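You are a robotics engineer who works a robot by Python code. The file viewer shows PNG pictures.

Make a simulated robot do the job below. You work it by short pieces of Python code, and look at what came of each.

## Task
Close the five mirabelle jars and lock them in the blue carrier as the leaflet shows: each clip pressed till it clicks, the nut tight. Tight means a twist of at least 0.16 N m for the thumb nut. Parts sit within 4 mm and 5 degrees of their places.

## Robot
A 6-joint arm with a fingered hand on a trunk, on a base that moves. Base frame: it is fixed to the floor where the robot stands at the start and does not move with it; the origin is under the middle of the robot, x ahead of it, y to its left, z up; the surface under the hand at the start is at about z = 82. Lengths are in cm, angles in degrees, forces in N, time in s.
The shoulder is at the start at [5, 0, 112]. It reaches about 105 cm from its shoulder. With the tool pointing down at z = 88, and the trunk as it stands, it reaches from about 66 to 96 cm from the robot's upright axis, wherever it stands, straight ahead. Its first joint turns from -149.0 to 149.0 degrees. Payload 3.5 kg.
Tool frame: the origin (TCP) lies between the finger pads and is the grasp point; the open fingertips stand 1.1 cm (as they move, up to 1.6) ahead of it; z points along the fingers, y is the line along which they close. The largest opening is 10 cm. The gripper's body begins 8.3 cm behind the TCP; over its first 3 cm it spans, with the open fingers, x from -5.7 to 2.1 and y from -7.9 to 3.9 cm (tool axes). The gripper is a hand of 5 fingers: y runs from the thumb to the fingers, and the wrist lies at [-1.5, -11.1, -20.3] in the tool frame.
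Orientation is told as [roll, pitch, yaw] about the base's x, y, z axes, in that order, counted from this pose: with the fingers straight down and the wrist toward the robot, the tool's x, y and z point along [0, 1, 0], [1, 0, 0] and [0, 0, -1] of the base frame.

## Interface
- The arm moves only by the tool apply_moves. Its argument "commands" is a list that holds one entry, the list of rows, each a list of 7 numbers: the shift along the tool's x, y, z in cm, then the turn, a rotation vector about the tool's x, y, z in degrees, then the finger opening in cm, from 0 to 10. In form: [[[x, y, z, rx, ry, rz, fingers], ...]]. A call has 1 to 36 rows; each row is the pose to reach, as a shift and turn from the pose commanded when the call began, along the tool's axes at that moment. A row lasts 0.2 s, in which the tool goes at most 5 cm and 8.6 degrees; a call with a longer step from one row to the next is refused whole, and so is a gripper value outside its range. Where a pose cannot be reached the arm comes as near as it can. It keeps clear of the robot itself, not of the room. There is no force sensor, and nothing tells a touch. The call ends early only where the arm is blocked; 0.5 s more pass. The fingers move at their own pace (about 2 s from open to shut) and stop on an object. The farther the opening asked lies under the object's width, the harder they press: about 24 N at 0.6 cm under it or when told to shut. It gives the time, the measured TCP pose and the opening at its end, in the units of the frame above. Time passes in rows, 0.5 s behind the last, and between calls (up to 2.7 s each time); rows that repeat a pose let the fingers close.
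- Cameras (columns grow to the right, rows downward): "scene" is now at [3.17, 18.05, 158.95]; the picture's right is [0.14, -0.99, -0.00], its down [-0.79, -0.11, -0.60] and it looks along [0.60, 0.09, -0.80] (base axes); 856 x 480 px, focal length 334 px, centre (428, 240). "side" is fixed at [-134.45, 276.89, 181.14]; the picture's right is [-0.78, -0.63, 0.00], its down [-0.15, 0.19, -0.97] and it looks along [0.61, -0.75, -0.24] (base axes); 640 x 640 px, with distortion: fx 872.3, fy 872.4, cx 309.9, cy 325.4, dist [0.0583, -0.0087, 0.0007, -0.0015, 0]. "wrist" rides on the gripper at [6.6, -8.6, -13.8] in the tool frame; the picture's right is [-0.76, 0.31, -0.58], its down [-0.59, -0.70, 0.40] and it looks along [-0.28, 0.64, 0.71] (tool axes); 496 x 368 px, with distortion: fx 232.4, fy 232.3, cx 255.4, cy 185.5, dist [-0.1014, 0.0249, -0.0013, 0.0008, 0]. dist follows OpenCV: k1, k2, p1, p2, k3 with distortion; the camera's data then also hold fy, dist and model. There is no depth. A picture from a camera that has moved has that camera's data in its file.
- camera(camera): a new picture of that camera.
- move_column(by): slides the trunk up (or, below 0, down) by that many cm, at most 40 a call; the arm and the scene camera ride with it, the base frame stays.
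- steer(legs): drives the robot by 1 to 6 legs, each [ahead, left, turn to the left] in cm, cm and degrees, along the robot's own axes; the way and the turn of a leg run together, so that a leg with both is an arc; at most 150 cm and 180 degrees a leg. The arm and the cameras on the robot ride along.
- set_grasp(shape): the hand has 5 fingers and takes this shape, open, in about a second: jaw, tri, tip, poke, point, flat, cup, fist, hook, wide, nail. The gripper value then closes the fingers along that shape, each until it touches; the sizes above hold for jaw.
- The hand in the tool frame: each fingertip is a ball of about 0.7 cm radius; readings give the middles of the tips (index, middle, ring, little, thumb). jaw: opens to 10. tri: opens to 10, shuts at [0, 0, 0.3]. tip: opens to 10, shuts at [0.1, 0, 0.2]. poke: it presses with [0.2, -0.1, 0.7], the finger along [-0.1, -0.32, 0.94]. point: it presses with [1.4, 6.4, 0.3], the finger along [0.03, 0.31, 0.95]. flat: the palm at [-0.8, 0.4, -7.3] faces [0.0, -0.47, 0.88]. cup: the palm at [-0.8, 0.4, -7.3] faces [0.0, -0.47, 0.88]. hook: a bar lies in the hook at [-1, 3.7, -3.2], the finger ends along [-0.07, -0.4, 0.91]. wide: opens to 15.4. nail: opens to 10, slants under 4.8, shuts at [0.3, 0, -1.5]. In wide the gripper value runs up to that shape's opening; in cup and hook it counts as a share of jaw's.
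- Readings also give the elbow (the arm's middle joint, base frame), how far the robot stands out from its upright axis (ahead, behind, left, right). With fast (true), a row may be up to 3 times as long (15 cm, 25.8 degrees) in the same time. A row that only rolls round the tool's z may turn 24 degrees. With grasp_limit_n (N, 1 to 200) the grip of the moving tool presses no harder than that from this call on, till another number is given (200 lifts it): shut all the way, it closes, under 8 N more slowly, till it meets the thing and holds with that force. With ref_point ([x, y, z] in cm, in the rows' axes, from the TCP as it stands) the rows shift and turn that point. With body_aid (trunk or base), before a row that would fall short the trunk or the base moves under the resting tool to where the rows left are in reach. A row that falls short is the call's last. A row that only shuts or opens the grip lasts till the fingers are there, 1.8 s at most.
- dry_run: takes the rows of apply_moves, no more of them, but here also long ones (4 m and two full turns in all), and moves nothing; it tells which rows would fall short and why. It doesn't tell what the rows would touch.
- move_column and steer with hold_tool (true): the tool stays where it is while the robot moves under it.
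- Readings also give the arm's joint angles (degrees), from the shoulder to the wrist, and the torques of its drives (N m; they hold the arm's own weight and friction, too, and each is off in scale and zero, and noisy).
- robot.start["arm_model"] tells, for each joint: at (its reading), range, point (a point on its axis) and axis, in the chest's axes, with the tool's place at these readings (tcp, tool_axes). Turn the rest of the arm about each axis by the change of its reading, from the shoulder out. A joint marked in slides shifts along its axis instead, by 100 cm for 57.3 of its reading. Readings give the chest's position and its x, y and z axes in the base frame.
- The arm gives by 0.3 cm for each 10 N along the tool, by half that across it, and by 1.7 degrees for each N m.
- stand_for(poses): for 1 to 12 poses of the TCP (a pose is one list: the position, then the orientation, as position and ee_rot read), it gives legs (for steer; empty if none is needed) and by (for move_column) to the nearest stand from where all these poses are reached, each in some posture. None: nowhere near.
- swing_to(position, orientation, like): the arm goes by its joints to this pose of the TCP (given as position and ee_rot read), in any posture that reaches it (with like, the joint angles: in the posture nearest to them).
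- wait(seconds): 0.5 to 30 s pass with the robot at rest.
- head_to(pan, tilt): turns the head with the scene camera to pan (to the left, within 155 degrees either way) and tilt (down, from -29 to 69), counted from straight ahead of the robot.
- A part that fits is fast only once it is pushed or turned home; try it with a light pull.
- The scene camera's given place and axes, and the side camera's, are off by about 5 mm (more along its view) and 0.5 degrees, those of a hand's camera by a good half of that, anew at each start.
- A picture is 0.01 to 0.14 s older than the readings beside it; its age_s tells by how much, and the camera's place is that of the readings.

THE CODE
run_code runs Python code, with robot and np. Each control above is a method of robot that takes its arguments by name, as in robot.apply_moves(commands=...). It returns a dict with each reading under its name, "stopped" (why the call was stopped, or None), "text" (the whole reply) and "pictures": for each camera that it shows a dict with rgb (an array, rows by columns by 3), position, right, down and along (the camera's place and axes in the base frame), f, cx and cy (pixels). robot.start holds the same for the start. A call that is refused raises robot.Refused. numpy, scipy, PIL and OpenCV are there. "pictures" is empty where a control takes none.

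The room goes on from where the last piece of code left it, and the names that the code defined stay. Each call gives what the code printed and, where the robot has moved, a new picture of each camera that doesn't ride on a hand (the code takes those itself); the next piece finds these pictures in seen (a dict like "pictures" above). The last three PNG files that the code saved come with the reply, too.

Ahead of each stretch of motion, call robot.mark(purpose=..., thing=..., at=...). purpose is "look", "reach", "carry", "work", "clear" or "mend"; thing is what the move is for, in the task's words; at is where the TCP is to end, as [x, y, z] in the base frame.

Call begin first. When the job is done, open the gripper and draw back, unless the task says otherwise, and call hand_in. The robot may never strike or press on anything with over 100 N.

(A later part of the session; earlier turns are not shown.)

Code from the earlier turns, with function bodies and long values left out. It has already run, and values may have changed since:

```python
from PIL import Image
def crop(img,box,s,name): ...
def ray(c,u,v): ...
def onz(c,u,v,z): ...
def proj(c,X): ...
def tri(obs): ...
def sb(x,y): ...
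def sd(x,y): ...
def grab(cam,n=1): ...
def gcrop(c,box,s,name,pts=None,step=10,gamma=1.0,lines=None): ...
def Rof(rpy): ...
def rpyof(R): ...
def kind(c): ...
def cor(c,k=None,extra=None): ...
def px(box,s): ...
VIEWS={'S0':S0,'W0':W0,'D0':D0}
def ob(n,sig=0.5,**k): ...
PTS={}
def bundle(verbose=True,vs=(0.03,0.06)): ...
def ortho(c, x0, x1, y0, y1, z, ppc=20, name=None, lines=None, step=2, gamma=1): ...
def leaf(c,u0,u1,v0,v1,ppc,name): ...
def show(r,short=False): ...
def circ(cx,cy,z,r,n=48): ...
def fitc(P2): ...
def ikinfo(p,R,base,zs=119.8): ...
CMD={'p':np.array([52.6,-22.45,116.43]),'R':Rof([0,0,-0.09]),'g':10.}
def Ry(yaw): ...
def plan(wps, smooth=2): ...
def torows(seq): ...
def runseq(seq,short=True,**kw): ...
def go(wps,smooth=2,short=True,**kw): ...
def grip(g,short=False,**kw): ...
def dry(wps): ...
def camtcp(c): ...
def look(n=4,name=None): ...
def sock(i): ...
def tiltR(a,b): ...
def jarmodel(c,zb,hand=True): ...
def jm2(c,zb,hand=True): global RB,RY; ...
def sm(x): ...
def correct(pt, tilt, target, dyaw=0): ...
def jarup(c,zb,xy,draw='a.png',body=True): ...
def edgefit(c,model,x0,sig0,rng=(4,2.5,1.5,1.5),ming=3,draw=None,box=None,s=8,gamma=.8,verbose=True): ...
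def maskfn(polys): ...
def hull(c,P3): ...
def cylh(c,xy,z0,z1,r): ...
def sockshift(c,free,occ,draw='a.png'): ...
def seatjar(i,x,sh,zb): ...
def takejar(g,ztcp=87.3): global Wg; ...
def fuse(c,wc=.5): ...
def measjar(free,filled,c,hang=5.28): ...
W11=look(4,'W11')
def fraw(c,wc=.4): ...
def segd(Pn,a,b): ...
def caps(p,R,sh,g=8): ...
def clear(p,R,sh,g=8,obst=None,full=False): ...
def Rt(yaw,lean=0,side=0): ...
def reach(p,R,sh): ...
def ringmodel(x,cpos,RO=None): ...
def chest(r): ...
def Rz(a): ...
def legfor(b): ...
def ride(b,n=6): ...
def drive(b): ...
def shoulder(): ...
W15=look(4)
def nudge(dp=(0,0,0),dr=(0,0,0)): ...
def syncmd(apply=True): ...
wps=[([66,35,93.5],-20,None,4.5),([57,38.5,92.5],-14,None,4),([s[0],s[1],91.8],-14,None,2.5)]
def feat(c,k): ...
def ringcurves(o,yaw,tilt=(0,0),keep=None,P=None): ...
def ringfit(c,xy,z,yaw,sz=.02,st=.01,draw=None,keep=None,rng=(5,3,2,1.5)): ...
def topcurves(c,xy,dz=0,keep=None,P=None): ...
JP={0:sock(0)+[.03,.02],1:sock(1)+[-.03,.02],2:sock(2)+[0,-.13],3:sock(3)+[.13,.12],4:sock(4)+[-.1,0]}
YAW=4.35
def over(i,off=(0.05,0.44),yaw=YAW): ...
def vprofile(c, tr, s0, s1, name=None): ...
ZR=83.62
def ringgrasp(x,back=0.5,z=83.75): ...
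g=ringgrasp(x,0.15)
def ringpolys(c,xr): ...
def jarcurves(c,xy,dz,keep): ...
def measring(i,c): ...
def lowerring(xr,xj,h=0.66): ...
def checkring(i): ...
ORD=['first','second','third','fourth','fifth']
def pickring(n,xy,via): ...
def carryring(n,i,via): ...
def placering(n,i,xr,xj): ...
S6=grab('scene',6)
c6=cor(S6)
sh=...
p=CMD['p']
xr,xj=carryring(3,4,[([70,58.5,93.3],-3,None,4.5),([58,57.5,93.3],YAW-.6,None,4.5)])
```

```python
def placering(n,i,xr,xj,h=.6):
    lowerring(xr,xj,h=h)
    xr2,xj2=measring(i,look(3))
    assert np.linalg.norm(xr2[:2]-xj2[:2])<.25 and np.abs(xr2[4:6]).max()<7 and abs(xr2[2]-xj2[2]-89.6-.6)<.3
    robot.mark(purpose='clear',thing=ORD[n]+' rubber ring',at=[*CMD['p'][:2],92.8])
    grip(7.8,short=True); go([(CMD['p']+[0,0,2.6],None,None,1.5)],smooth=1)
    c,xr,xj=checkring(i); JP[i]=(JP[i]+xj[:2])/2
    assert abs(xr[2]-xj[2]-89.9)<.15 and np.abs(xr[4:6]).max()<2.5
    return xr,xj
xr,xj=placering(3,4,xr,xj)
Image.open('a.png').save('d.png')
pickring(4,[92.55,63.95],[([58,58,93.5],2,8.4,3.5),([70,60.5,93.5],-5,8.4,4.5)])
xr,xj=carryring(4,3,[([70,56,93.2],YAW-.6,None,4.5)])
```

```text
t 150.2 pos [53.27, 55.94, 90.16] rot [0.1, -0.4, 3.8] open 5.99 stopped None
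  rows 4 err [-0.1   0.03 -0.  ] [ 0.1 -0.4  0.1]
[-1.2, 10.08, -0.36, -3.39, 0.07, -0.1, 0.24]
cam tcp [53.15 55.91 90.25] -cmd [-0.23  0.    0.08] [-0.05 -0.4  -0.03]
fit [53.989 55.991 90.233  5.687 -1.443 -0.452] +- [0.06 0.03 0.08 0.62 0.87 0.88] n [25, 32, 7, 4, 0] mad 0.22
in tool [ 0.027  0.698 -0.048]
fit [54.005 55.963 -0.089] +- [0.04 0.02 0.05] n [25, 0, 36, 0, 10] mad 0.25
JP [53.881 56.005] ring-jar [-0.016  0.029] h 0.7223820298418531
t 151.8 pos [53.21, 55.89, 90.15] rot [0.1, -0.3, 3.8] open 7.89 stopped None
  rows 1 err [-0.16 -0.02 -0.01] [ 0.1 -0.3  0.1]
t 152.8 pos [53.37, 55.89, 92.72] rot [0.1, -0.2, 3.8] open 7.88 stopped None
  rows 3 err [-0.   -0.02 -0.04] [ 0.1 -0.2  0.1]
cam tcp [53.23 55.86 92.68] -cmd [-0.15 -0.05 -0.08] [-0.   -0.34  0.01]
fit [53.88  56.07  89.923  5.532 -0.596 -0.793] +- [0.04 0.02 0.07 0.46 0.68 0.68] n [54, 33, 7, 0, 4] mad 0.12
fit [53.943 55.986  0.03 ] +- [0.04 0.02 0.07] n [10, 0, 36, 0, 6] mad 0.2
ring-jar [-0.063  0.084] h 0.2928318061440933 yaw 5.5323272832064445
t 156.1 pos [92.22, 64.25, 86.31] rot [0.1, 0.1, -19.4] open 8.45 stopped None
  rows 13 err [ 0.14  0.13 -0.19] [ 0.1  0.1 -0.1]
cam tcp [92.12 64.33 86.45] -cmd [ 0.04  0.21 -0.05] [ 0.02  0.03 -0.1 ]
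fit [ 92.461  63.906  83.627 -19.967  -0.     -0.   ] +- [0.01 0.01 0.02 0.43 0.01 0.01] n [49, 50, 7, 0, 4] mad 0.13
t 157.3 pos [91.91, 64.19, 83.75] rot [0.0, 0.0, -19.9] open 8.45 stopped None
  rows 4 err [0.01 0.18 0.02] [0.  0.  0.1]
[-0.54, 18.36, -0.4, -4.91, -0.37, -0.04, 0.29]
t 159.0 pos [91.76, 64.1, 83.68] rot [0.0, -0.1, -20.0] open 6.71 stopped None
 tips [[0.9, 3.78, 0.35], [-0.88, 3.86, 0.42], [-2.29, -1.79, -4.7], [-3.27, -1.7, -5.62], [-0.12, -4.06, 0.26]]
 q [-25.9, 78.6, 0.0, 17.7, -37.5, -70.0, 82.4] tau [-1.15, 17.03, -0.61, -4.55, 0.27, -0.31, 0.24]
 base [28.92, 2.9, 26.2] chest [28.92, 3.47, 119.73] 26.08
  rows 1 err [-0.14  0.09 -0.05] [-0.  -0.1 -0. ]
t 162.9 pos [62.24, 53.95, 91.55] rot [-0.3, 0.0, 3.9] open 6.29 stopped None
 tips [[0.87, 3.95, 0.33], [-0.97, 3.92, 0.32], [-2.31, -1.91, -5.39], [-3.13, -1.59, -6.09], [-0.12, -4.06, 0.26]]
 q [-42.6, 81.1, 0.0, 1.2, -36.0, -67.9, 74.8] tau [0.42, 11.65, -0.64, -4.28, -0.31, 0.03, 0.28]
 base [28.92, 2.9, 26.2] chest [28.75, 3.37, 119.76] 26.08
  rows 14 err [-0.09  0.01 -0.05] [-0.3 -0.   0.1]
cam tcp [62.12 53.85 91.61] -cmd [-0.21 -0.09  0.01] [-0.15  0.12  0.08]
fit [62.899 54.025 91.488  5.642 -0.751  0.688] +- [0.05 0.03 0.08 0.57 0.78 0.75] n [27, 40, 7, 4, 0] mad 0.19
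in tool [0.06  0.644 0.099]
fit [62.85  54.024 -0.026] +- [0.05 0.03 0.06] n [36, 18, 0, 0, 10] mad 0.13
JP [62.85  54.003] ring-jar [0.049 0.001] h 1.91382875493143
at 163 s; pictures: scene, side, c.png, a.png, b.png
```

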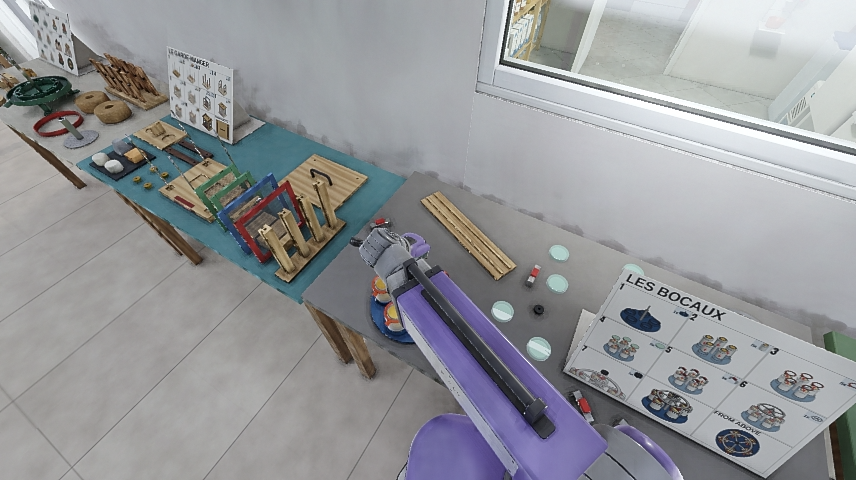

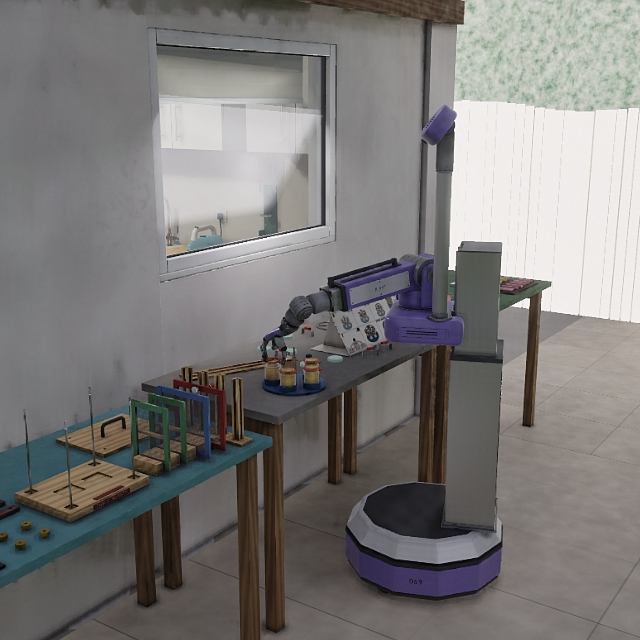

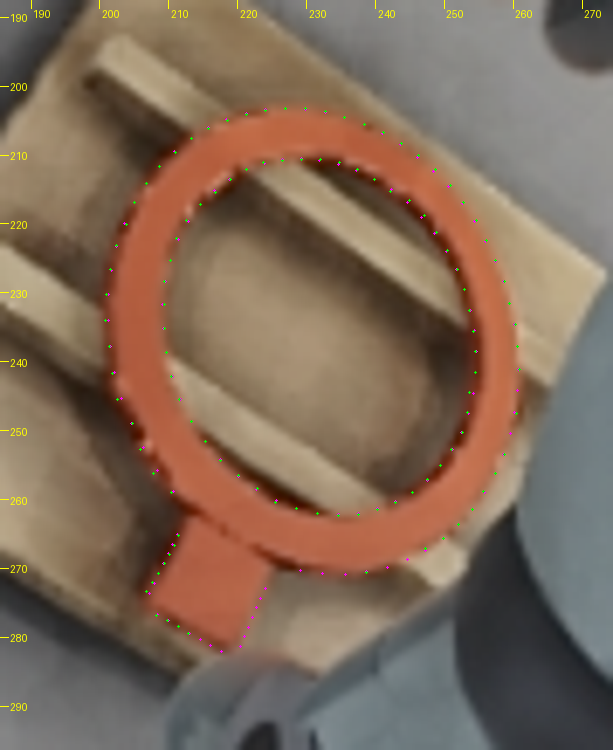

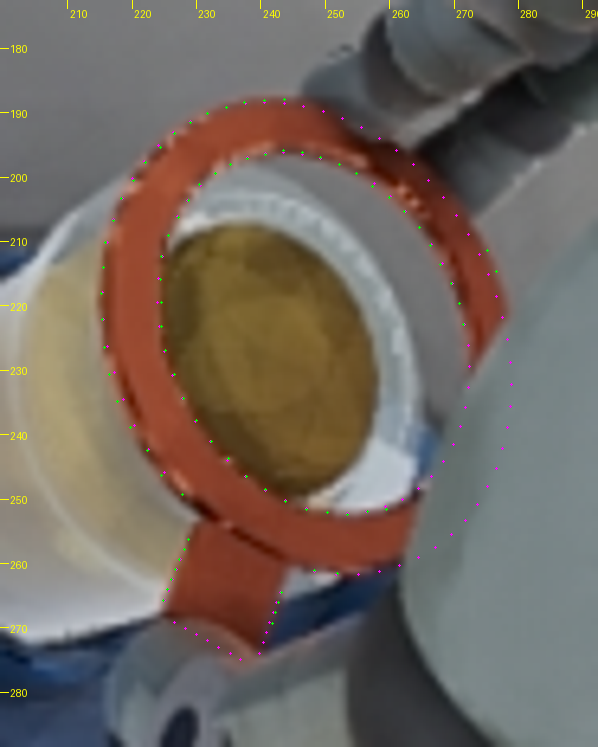

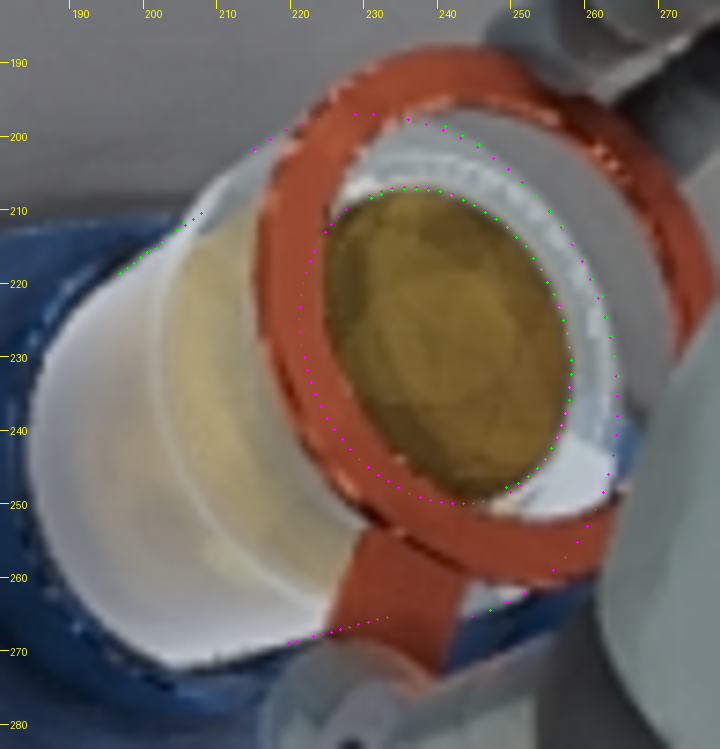

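```python
xr,xj=placering(4,3,xr,xj)
g=PTS['L3'][:2]
robot.mark(purpose='reach',thing='first lid',at=[*g,83.1])
wps=[([67,50,93.5],-2,8,3.5),([g[0]-3,g[1]+3,90.5],-30,8,4.8),([*g,88],-30,8,3.5),([*g,86],-30,8,2.5)]
sh=shoulder(); print(min(clear(p,R,sh) for p,R,g_ in plan(wps)),[round(reach(p,R,sh)[0]) for p,R,g_ in plan(wps)])
```

```text
t 164.0 pos [62.34, 54.05, 90.35] rot [-0.2, 0.0, 2.6] open 6.22 stopped None
  rows 4 err [0.06 0.1  0.06] [-0.2 -0.   0.1]
[0.1, 11.37, -0.55, -2.78, -0.32, 0.08, 0.28]
cam tcp [62.26 53.96 90.43] -cmd [-0.03  0.01  0.14] [-0.36  0.06  0.12]
fit [62.971 54.05  90.242  4.596 -7.323 -1.215] +- [0.05 0.03 0.08 0.57 0.95 0.9 ] n [26, 35, 7, 5, 0] mad 0.21
in tool [0.04  0.681 0.093]
fit [62.903 53.964 -0.073] +- [0.04 0.02 0.05] n [26, 0, 36, 0, 10] mad 0.17
JP [62.85  54.003] ring-jar [0.067 0.086] h 0.7156111037088237
Traceback (most recent call last):
  File "code69", line 2, in <module>
    xr,xj=placering(4,3,xr,xj)
          ~~~~~~~~~^^^^^^^^^^^
  File "code68", line 5, in placering
    assert np.linalg.norm(xr2[:2]-xj2[:2])<.25 and np.abs(xr2[4:6]).max()<7 and abs(xr2[2]-xj2[2]-89.6-.6)<.3
           ^^^^^^^^^^^^^^^^^^^^^^^^^^^^^^^^^^^^^^^^^^^^^^^^^^^^^^^^^^^^^^^^^^^^^^^^^^^^^^^^^^^^^^^^^^^^^^^^^^
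AssertionError
at 164 s; pictures: scene, side, a.png, b.png
```

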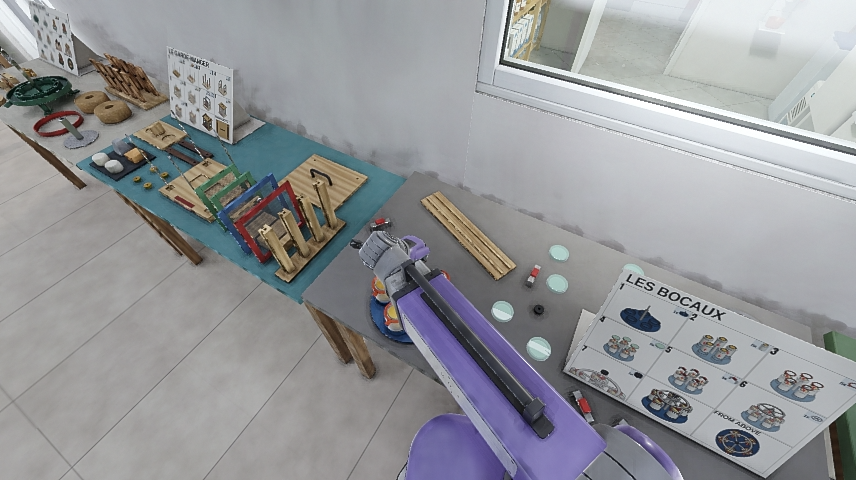

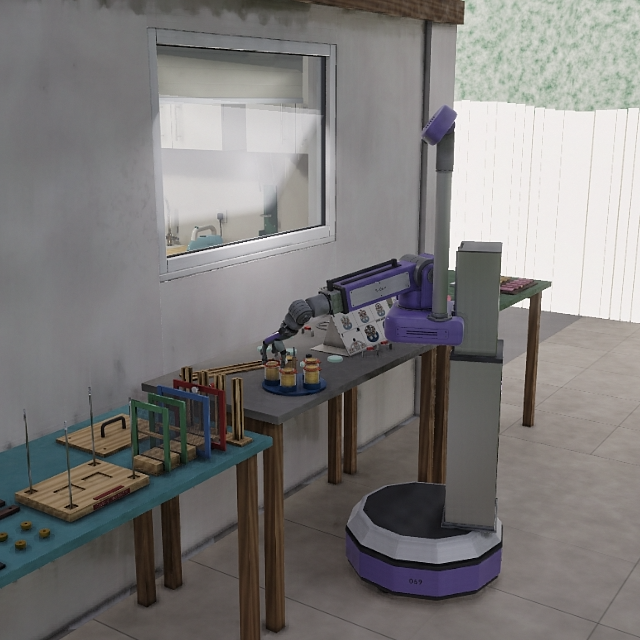

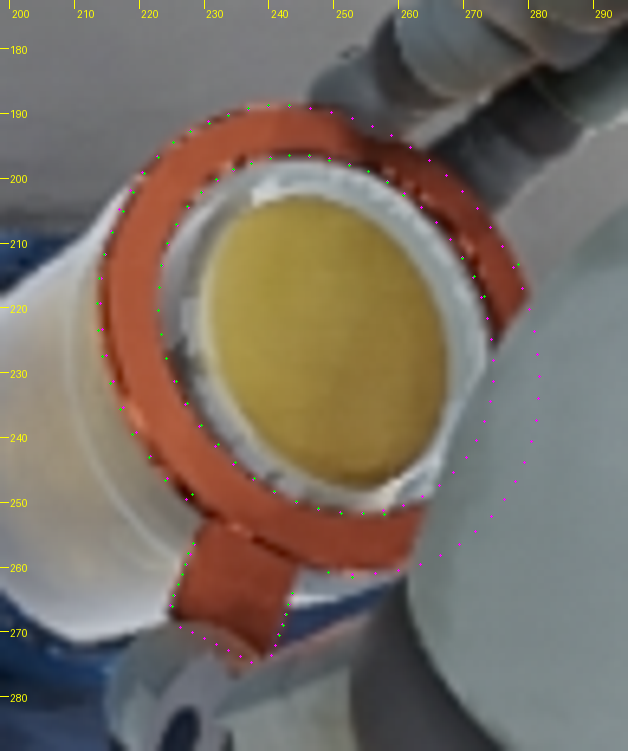

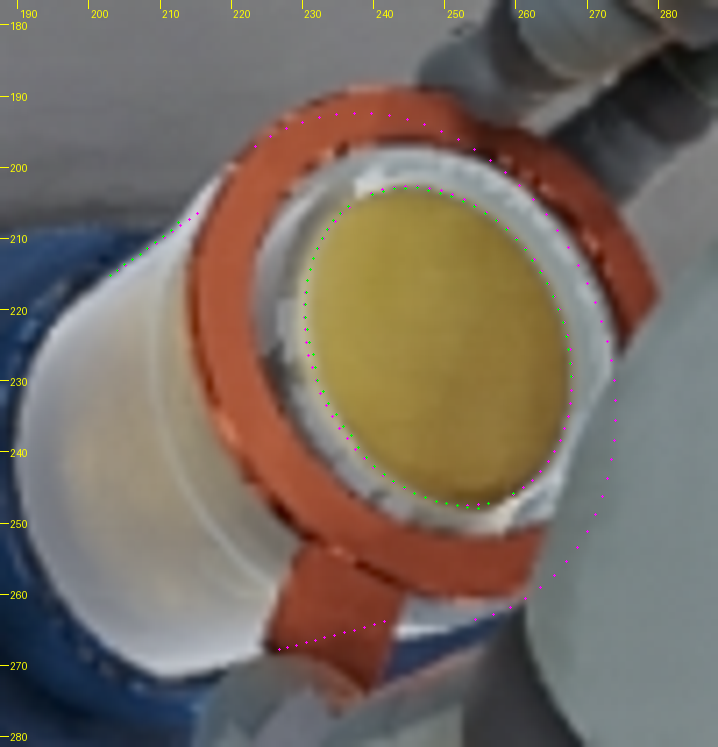

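```python
robot.mark(purpose='mend',thing='fifth rubber ring',at=list(CMD['p']+[-.05,-.15,0]))
r=go([(CMD['p']+[-.05,-.15,-.03],None,None,.5)],smooth=1)
xr2,xj2=measring(3,look(3))
```

```text
t 164.9 pos [62.24, 53.83, 90.32] rot [-0.2, 0.0, 2.6] open 6.19 stopped None
  rows 2 err [0.01 0.03 0.06] [-0.2 -0.   0.1]
cam tcp [62.19 53.76 90.37] -cmd [-0.04 -0.04  0.12] [-0.41 -0.04  0.16]
fit [62.9   53.928 90.196  4.422 -5.586 -2.057] +- [0.05 0.03 0.08 0.55 0.83 0.86] n [27, 38, 7, 5, 0] mad 0.16
in tool [0.098 0.68  0.104]
fit [62.847 53.95  -0.044] +- [0.03 0.02 0.05] n [30, 0, 36, 0, 10] mad 0.15
JP [62.85  54.003] ring-jar [ 0.054 -0.022] h 0.6396204130873713
at 165 s; pictures: scene, side, a.png, b.png
```

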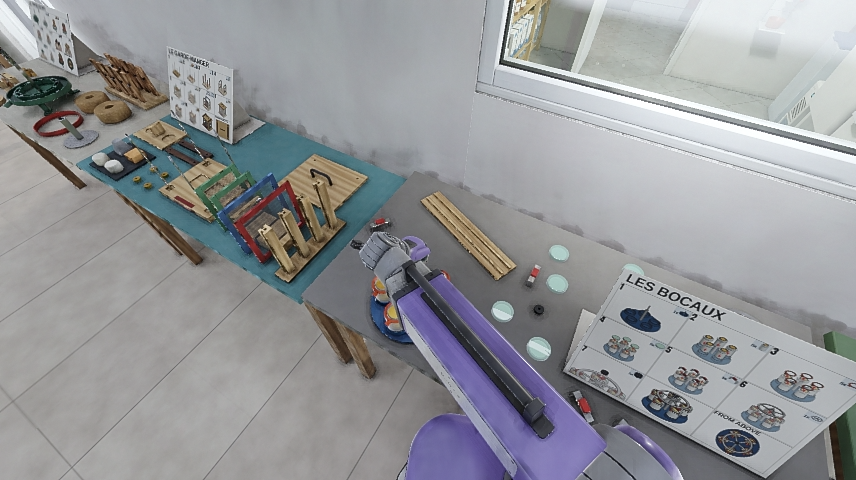

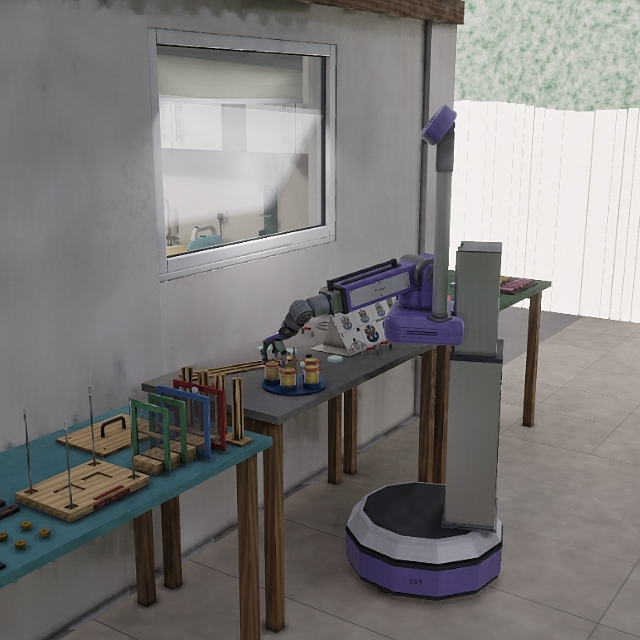

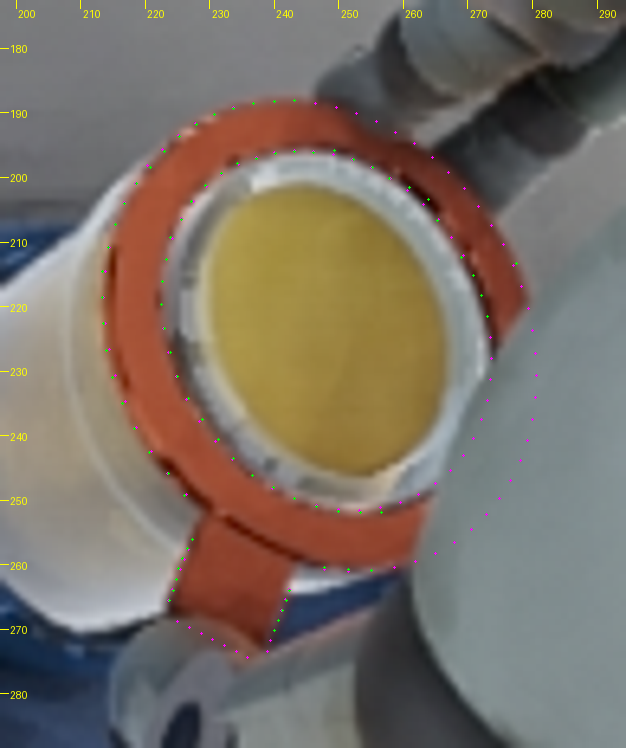

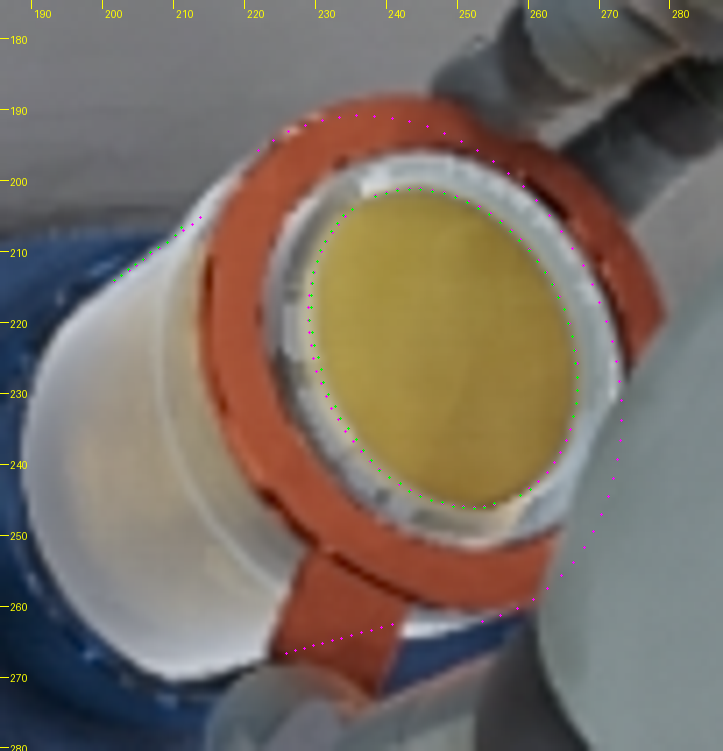

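```python
robot.mark(purpose='clear',thing='fifth rubber ring',at=[*CMD['p'][:2],92.8])
grip(7.8,short=True); go([(CMD['p']+[0,0,2.6],None,None,1.5)],smooth=1)
c,xr,xj=checkring(3); JP[3]=(JP[3]+xj[:2])/2
g=PTS['L3'][:2]
wps=[([67,50,93.5],-2,8.2,3.5),([g[0]-3,g[1]+3,90.5],-30,8.2,4.8),([*g,88],-30,None,3.5),([*g,86],-30,None,2.5)]
sh=shoulder(); print(min(clear(p,R,sh) for p,R,g_ in plan(wps)),[round(reach(p,R,sh)[0]) for p,R,g_ in plan(wps)])
gcrop(W15,(0,190,100,285),9,'b.png'); gcrop(W11,(80,80,250,180),7,'c.png')
```

```text
t 166.5 pos [62.27, 53.83, 90.27] rot [-0.2, 0.0, 2.6] open 7.82 stopped None
  rows 1 err [0.04 0.03 0.01] [-0.2 -0.   0.1]
t 167.5 pos [62.26, 53.84, 92.88] rot [-0.2, 0.1, 2.6] open 7.82 stopped None
  rows 3 err [0.03 0.04 0.02] [-0.2  0.1  0.1]
cam tcp [62.24 53.77 92.79] -cmd [ 0.01 -0.03 -0.06] [-0.25  0.03  0.21]
fit [62.903 53.979 89.853  5.284 -0.261 -0.449] +- [0.04 0.03 0.08 0.46 0.7  0.69] n [55, 36, 7, 0, 4] mad 0.18
fit [62.828 53.961  0.   ] +- [0.03 0.02 0.06] n [15, 0, 36, 0, 7] mad 0.13
ring-jar [0.075 0.019] h 0.25294630710561705 yaw 5.283596537002043
(np.float64(5.3), 'wall_fing') [50, 50, 49, 49, 49, 49, 50, 51, 52, 54, 55, 57, 57, 58]
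at 167 s; pictures: scene, side, a.png, b.png, c.png
```

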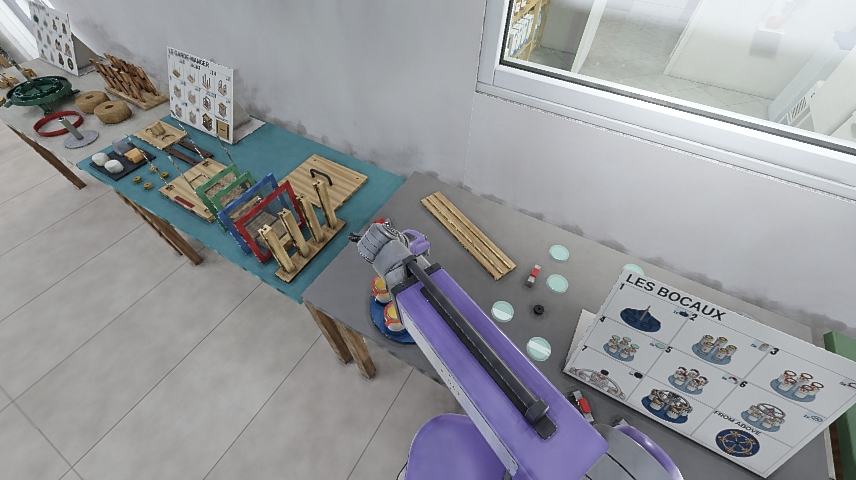

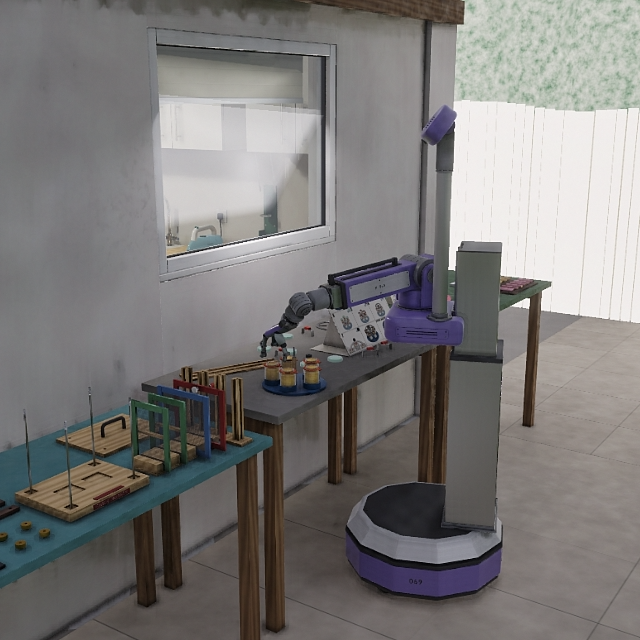

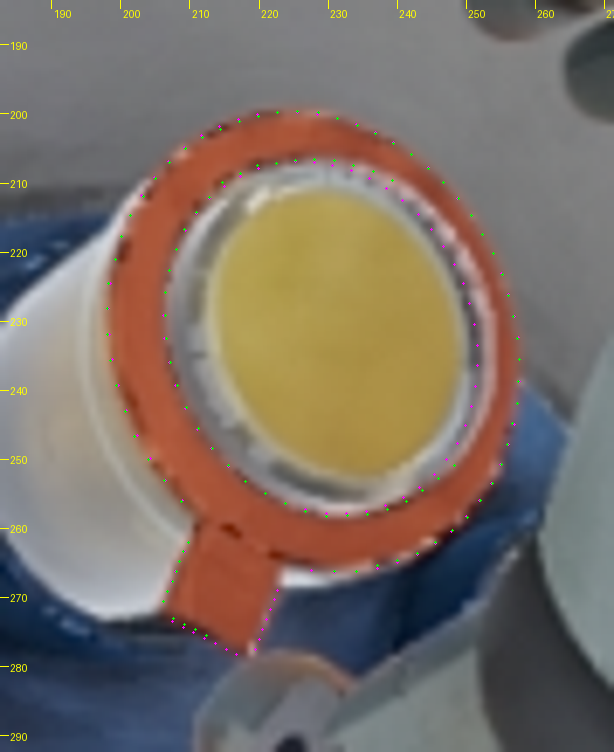

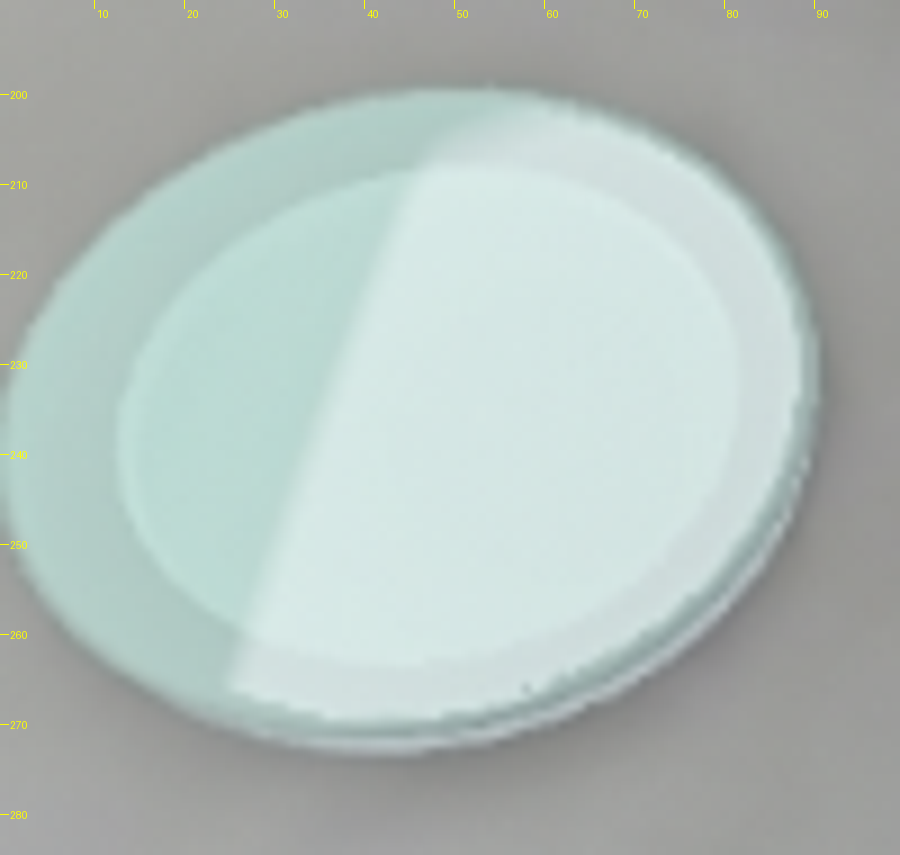

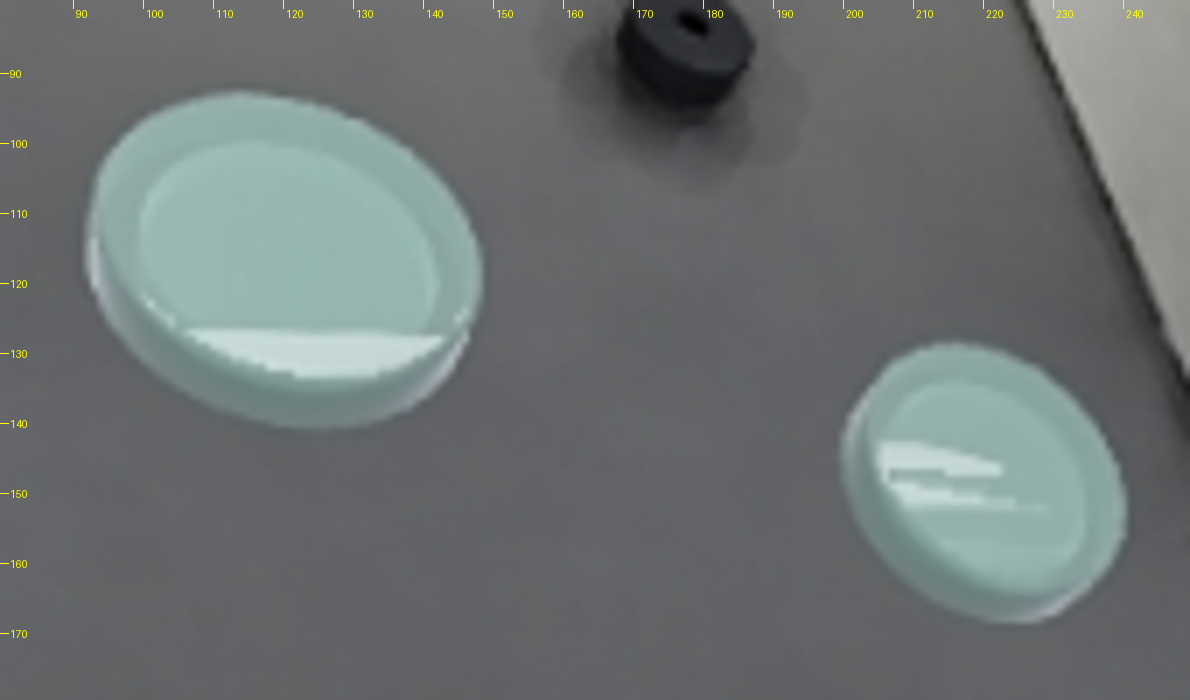

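```python
robot.mark(purpose='reach',thing='first lid',at=[*g,83.1])
r=go(wps)
W21=look(5); f=fuse(W21)
LD=dict(R=2.93,H=1.0)
def lidcurves(c,o,tilt=(0,0),keep=None,P=None,fk='lum',pol=1):
    P=P or LD; R=tiltR(*tilt); o=np.array(o,float); v=R.T@(np.array(c['position'])-o); a0=np.arctan2(v[1],v[0]); ha=np.degrees(np.arccos(min(P['R']/np.hypot(v[0],v[1]),1)))
    def arc(r,z,a1,a2,n): a=a0+np.radians(np.linspace(a1,a2,n)); return o+np.stack([r*np.cos(a),r*np.sin(a),0*a+z],1)@R.T
    return [(arc(P['R'],P['H'],ha+8,352-ha,44),fk,pol,o+[0,0,P['H']],keep),(arc(P['R'],0,-ha+8,ha-8,34),fk,pol,o,keep)]
for c_,xy,nm in ((f,g,'a.png'),(cor(VIEWS['W11']),PTS['L1'][:2],'b.png'),(cor(VIEWS['W15']),PTS['L5'][:2],None),(cor(VIEWS['W14']),PTS['L3'][:2],None),(cor(VIEWS['W14']),PTS['L4'][:2],None),(cor(VIEWS['W11']),PTS['L2'][:2],None)):
    x=edgefit(c_,lambda x:lidcurves(c_,[x[0],x[1],82.03],P=dict(R=x[2],H=x[3])),[*xy,2.93,1.0],[1,1,.2,.3],rng=(5,3,2,1.5),draw=nm)
```

```text
t 170.8 pos [95.78, 21.68, 85.88] rot [0.2, -0.1, -29.9] open 8.27 stopped None
  rows 14 err [-0.04 -0.06 -0.12] [ 0.1 -0.2  0.1]
cam tcp [95.62 21.75 85.88] -cmd [-0.2   0.   -0.12] [ 0.23 -0.07  0.04]
fit [95.64  21.735  2.884  1.077] +- [0.02 0.03 0.03 0.09] n [44, 34] mad 0.09
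fit [68.332 27.133  2.895  1.063] +- [0.04 0.02 0.03 0.09] n [44, 34] mad 0.07
fit [101.222   1.062   2.853   1.241] +- [0.03 0.03 0.03 0.2 ] n [36, 34] mad 0.16
fit [95.749 21.068  2.823  0.33 ] +- [0.02 0.05 0.04 0.15] n [44, 32] mad 0.1
fit [84.827 17.413  2.85   0.343] +- [0.03 0.06 0.05 0.15] n [44, 30] mad 0.14
fit [64.312 14.953  2.904  1.081] +- [0.04 0.05 0.04 0.09] n [44, 34] mad 0.07
at 171 s; pictures: scene, side, a.png, b.png
```

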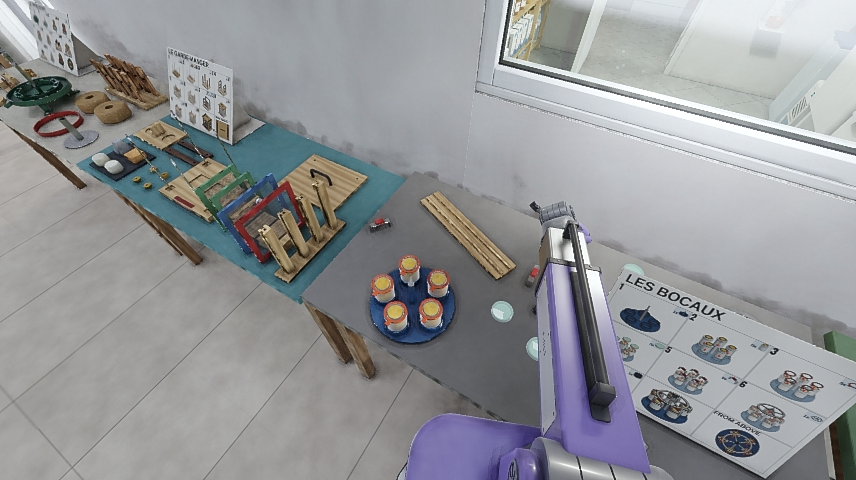

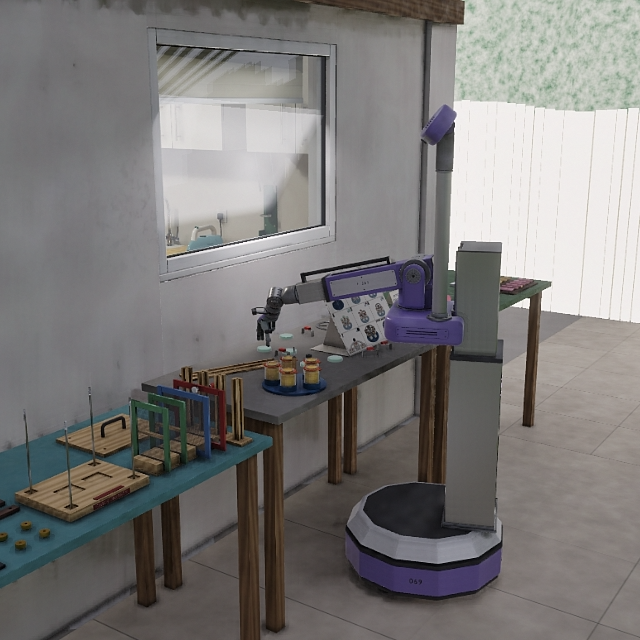

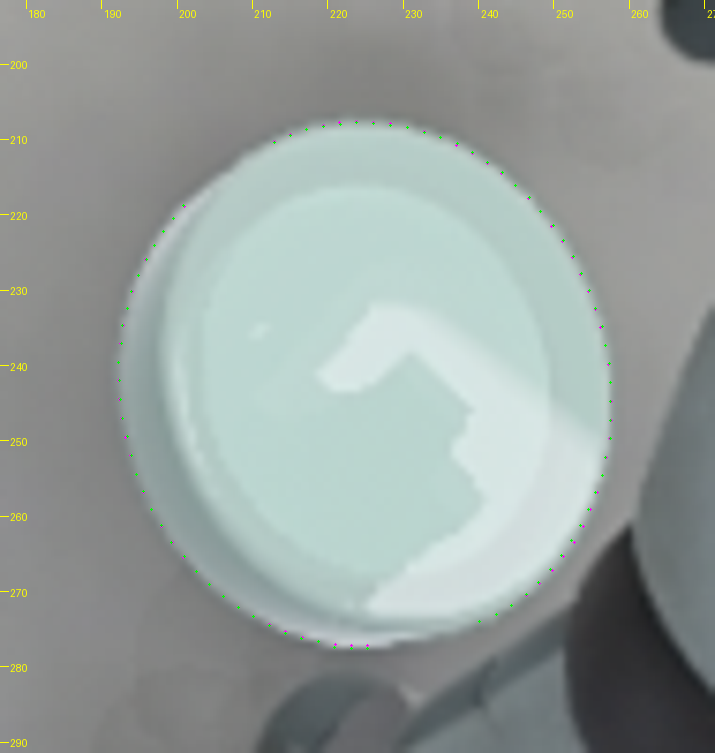

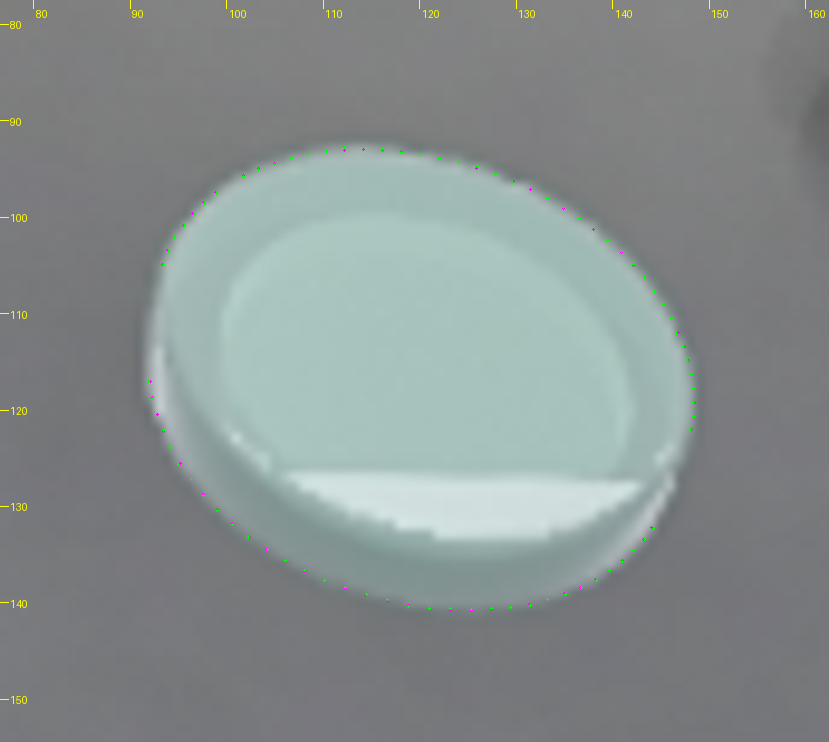

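```python
LD.update(R=2.89,H=1.07)
def lidfit(c,xy,z,sz=.02,st=.01,keep=None,draw=None,fk='lum',pol=1,rng=(5,3,2,1.5)):
    return edgefit(c,lambda x:lidcurves(c,x[:3],x[3:5],keep,None,fk,pol),[*xy,z,0,0],[1,1,sz,st,st],rng=rng,draw=draw)
def takelid(xy):
    global LIDT
    r=go([([*xy,84.6],None,None,1.5),([*xy,83.08],None,None,1.0)],smooth=1); print(r['joint torques'])
    r=grip(0,grasp_limit_n=7); assert 4.4<r['opening']<6
    c=look(3); f=fuse(c); x=lidfit(f,xy,82.03,keep=hk2,draw='c.png'); LIDT=f['R'].T@(x[:3]-f['p']); print('lid in tool',LIDT)
HANDPOLY2=np.array([(242,190),(250,178),(262,170),(268,152),(305,140),(325,128),(390,150),(496,200),(496,368),(420,368),(418,345),(345,272),(290,305),(272,312),(245,305),(222,297),(215,280),(217,265),(228,257),(240,260),(252,260),(259,256),(262,240),(274,222),(280,216),(268,214),(257,203),(248,200)],np.int32)
hk2=maskfn([HANDPOLY2])
x=lidfit(f,g,82.03); xy=x[:2]-(f['p']-CMD['p'])[:2]
takelid(xy)
```

```text
fit [95.642 21.729 82.027  0.    -0.   ] +- [0.01 0.01 0.02 0.01 0.01] n [44, 34] mad 0.11
t 172.0 pos [95.78, 21.78, 83.14] rot [0.3, 0.0, -29.9] open 8.31 stopped None
  rows 4 err [0.08 0.03 0.06] [ 0.3 -0.1  0.1]
[0.43, 11.48, -0.83, -6.44, -0.05, -0.1, 0.19]
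t 173.2 pos [95.74, 21.79, 83.16] rot [0.3, 0.2, -29.9] open 5.81 stopped None
 tips [[0.98, 3.08, 0.43], [-0.94, 3.46, 0.42], [-2.4, -1.68, -4.09], [-3.28, -1.59, -4.94], [0.08, -4.15, 0.32]]
 q [4.7, 73.8, 0.0, 5.8, -35.1, -54.0, 67.5] tau [0.39, 12.43, -0.65, -5.8, -0.11, -0.07, 0.15]
 base [28.92, 2.9, 26.2] chest [28.84, 3.25, 119.75] 26.08
  rows 1 err [0.04 0.04 0.08] [0.4 0.  0.1]
cam tcp [95.69 21.74 83.25] -cmd [-0.   -0.01  0.17] [0.3  0.03 0.13]
fit [95.347 21.733 82.03  -0.    -0.   ] +- [0.02 0.02 0.02 0.01 0.01] n [10, 22] mad 0.1
lid in tool [-0.204 -0.298  1.109]
at 173 s; pictures: scene, side, c.png
```

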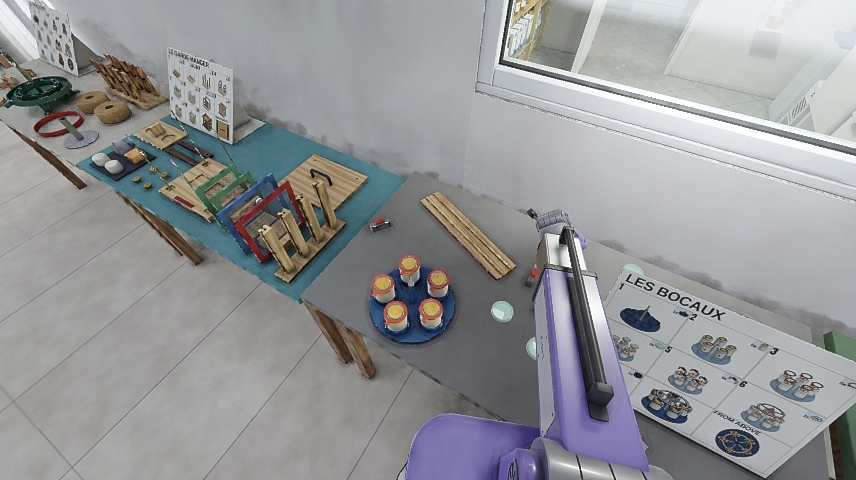

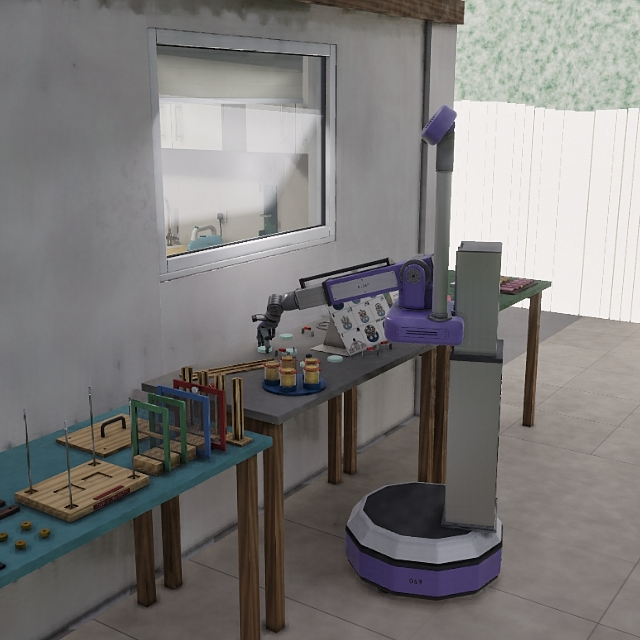

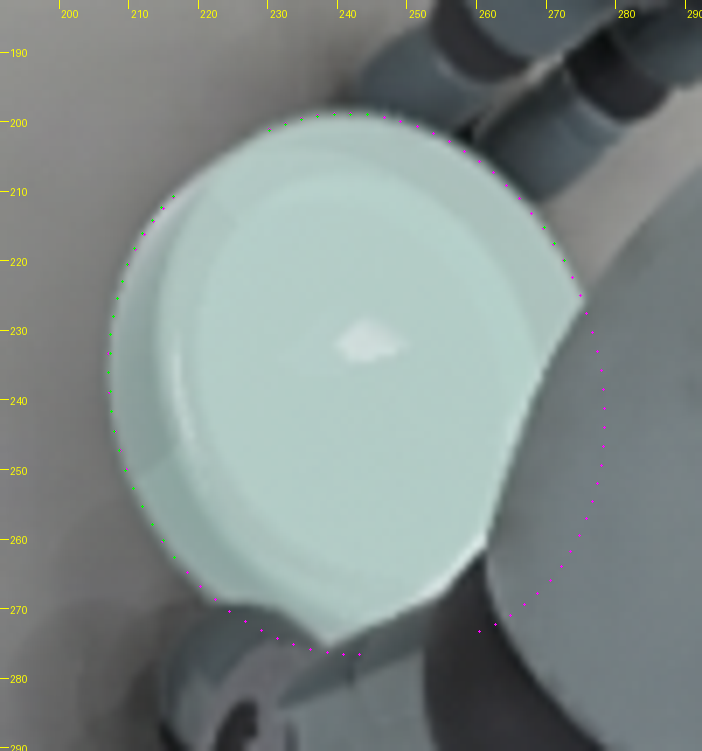

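```python
p=CMD['p']+[0,0,.16]
r=runseq([(p,CMD['R'],0)]*3,short=False)
c=look(3); f=fuse(c); x=lidfit(f,xy,82.03,keep=hk2,draw='c.png'); LIDT=f['R'].T@(x[:3]-f['p']); print('lid in tool',LIDT)
```

```text
t 175.0 pos [95.6, 21.79, 83.33] rot [0.3, 0.1, -29.9] open 4.83 stopped None
 tips [[0.92, 2.86, 0.44], [-0.9, 3.17, 0.43], [-2.39, -2.06, -5.32], [-3.16, -1.73, -6.25], [0.15, -3.54, 0.31]]
 q [4.6, 73.8, 0.0, 5.8, -35.3, -54.1, 67.6] tau [-0.57, 12.0, -0.94, -7.19, 0.01, 0.03, 0.21]
 base [28.92, 2.9, 26.2] chest [28.87, 3.24, 119.75] 26.08
  rows 3 err [-0.1   0.04  0.09] [ 0.3 -0.1  0.1]
cam tcp [95.6  21.8  83.32] -cmd [-0.1   0.06  0.08] [ 0.25 -0.08  0.05]
fit [95.4   21.648 82.033 -0.    -0.   ] +- [0.02 0.02 0.02 0.01 0.01] n [11, 22] mad 0.09
lid in tool [-0.234 -0.152  1.25 ]
at 175 s; pictures: scene, side, c.png
```

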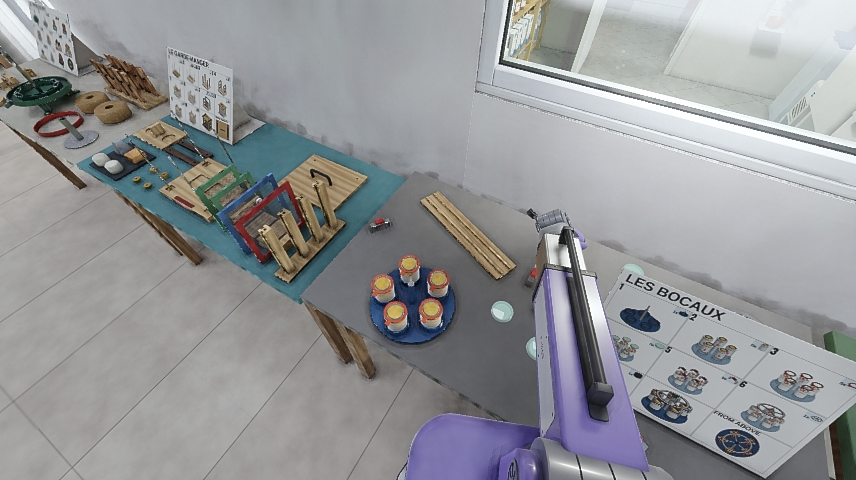

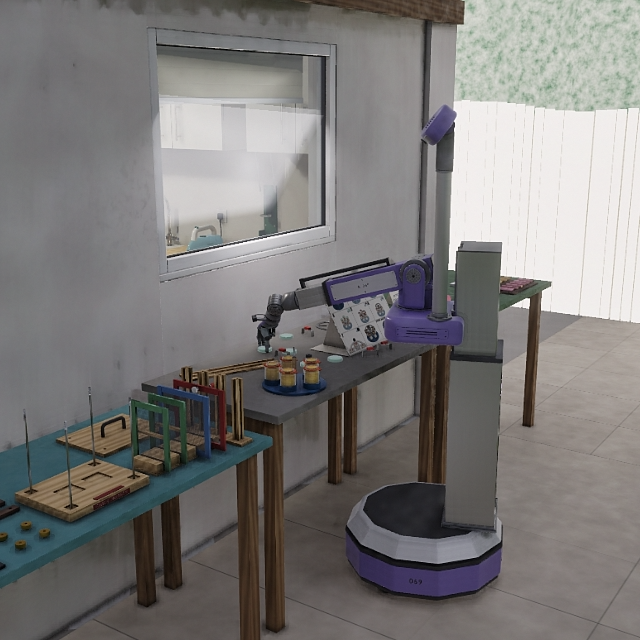

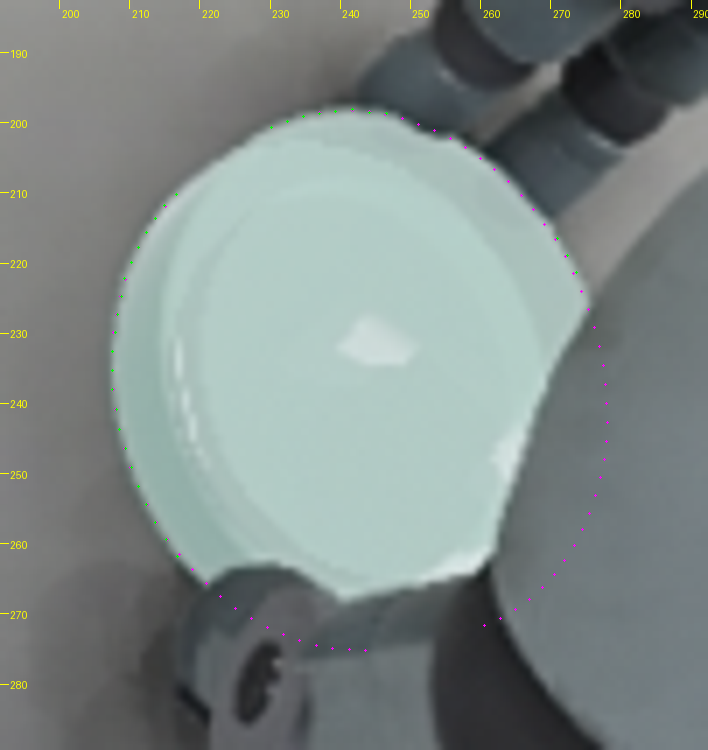

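```python
RP={}
def overlid(i,yaw): return JP[i]-(Ry(yaw)@[LIDT[0],LIDT[1],0])[:2]
t=overlid(3,-30); p=CMD['p']
robot.mark(purpose='carry',thing='first lid',at=[*t,91.2])
r=go([([p[0],p[1],85.3],None,None,1.0),([p[0]-2,p[1]+2,90],None,None,3),([t[0]+6,t[1]-3,94.2],None,None,4.6),([*t,93.8],None,None,3),([*t,92.4],None,None,1.5)],short=False)
W22=look(5); f=fuse(W22); o=f['p']+f['R']@LIDT
gcrop(W22,(170,160,310,310),6,'a.png',gamma=.9,lines=[proj(f,circ(*o[:2],o[2],2.89)),proj(f,circ(*o[:2],o[2]+1.07,2.89)),proj(f,circ(*JP[3],89.9,2.925))])
```

```text
t 179.5 pos [63.09, 54.06, 92.24] rot [-0.1, 0.0, -30.0] open 4.83 stopped None
 tips [[0.92, 2.86, 0.44], [-0.9, 3.17, 0.43], [-2.3, -1.95, -5.48], [-3.18, -1.66, -6.28], [-0.04, -3.62, 0.34]]
 q [-43.6, 82.9, 0.0, 4.9, -36.3, -90.0, 102.1] tau [0.27, 13.28, -0.63, -3.23, -0.44, -0.3, 0.23]
 base [28.92, 2.9, 26.2] chest [28.84, 3.3, 119.82] 26.08
  rows 18 err [ 0.   -0.05 -0.16] [-0.1  0.   0. ]
cam tcp [63.13 54.13 92.22] -cmd [ 0.04  0.03 -0.18] [ 0.03  0.07 -0.  ]
at 180 s; pictures: scene, side, a.png
```

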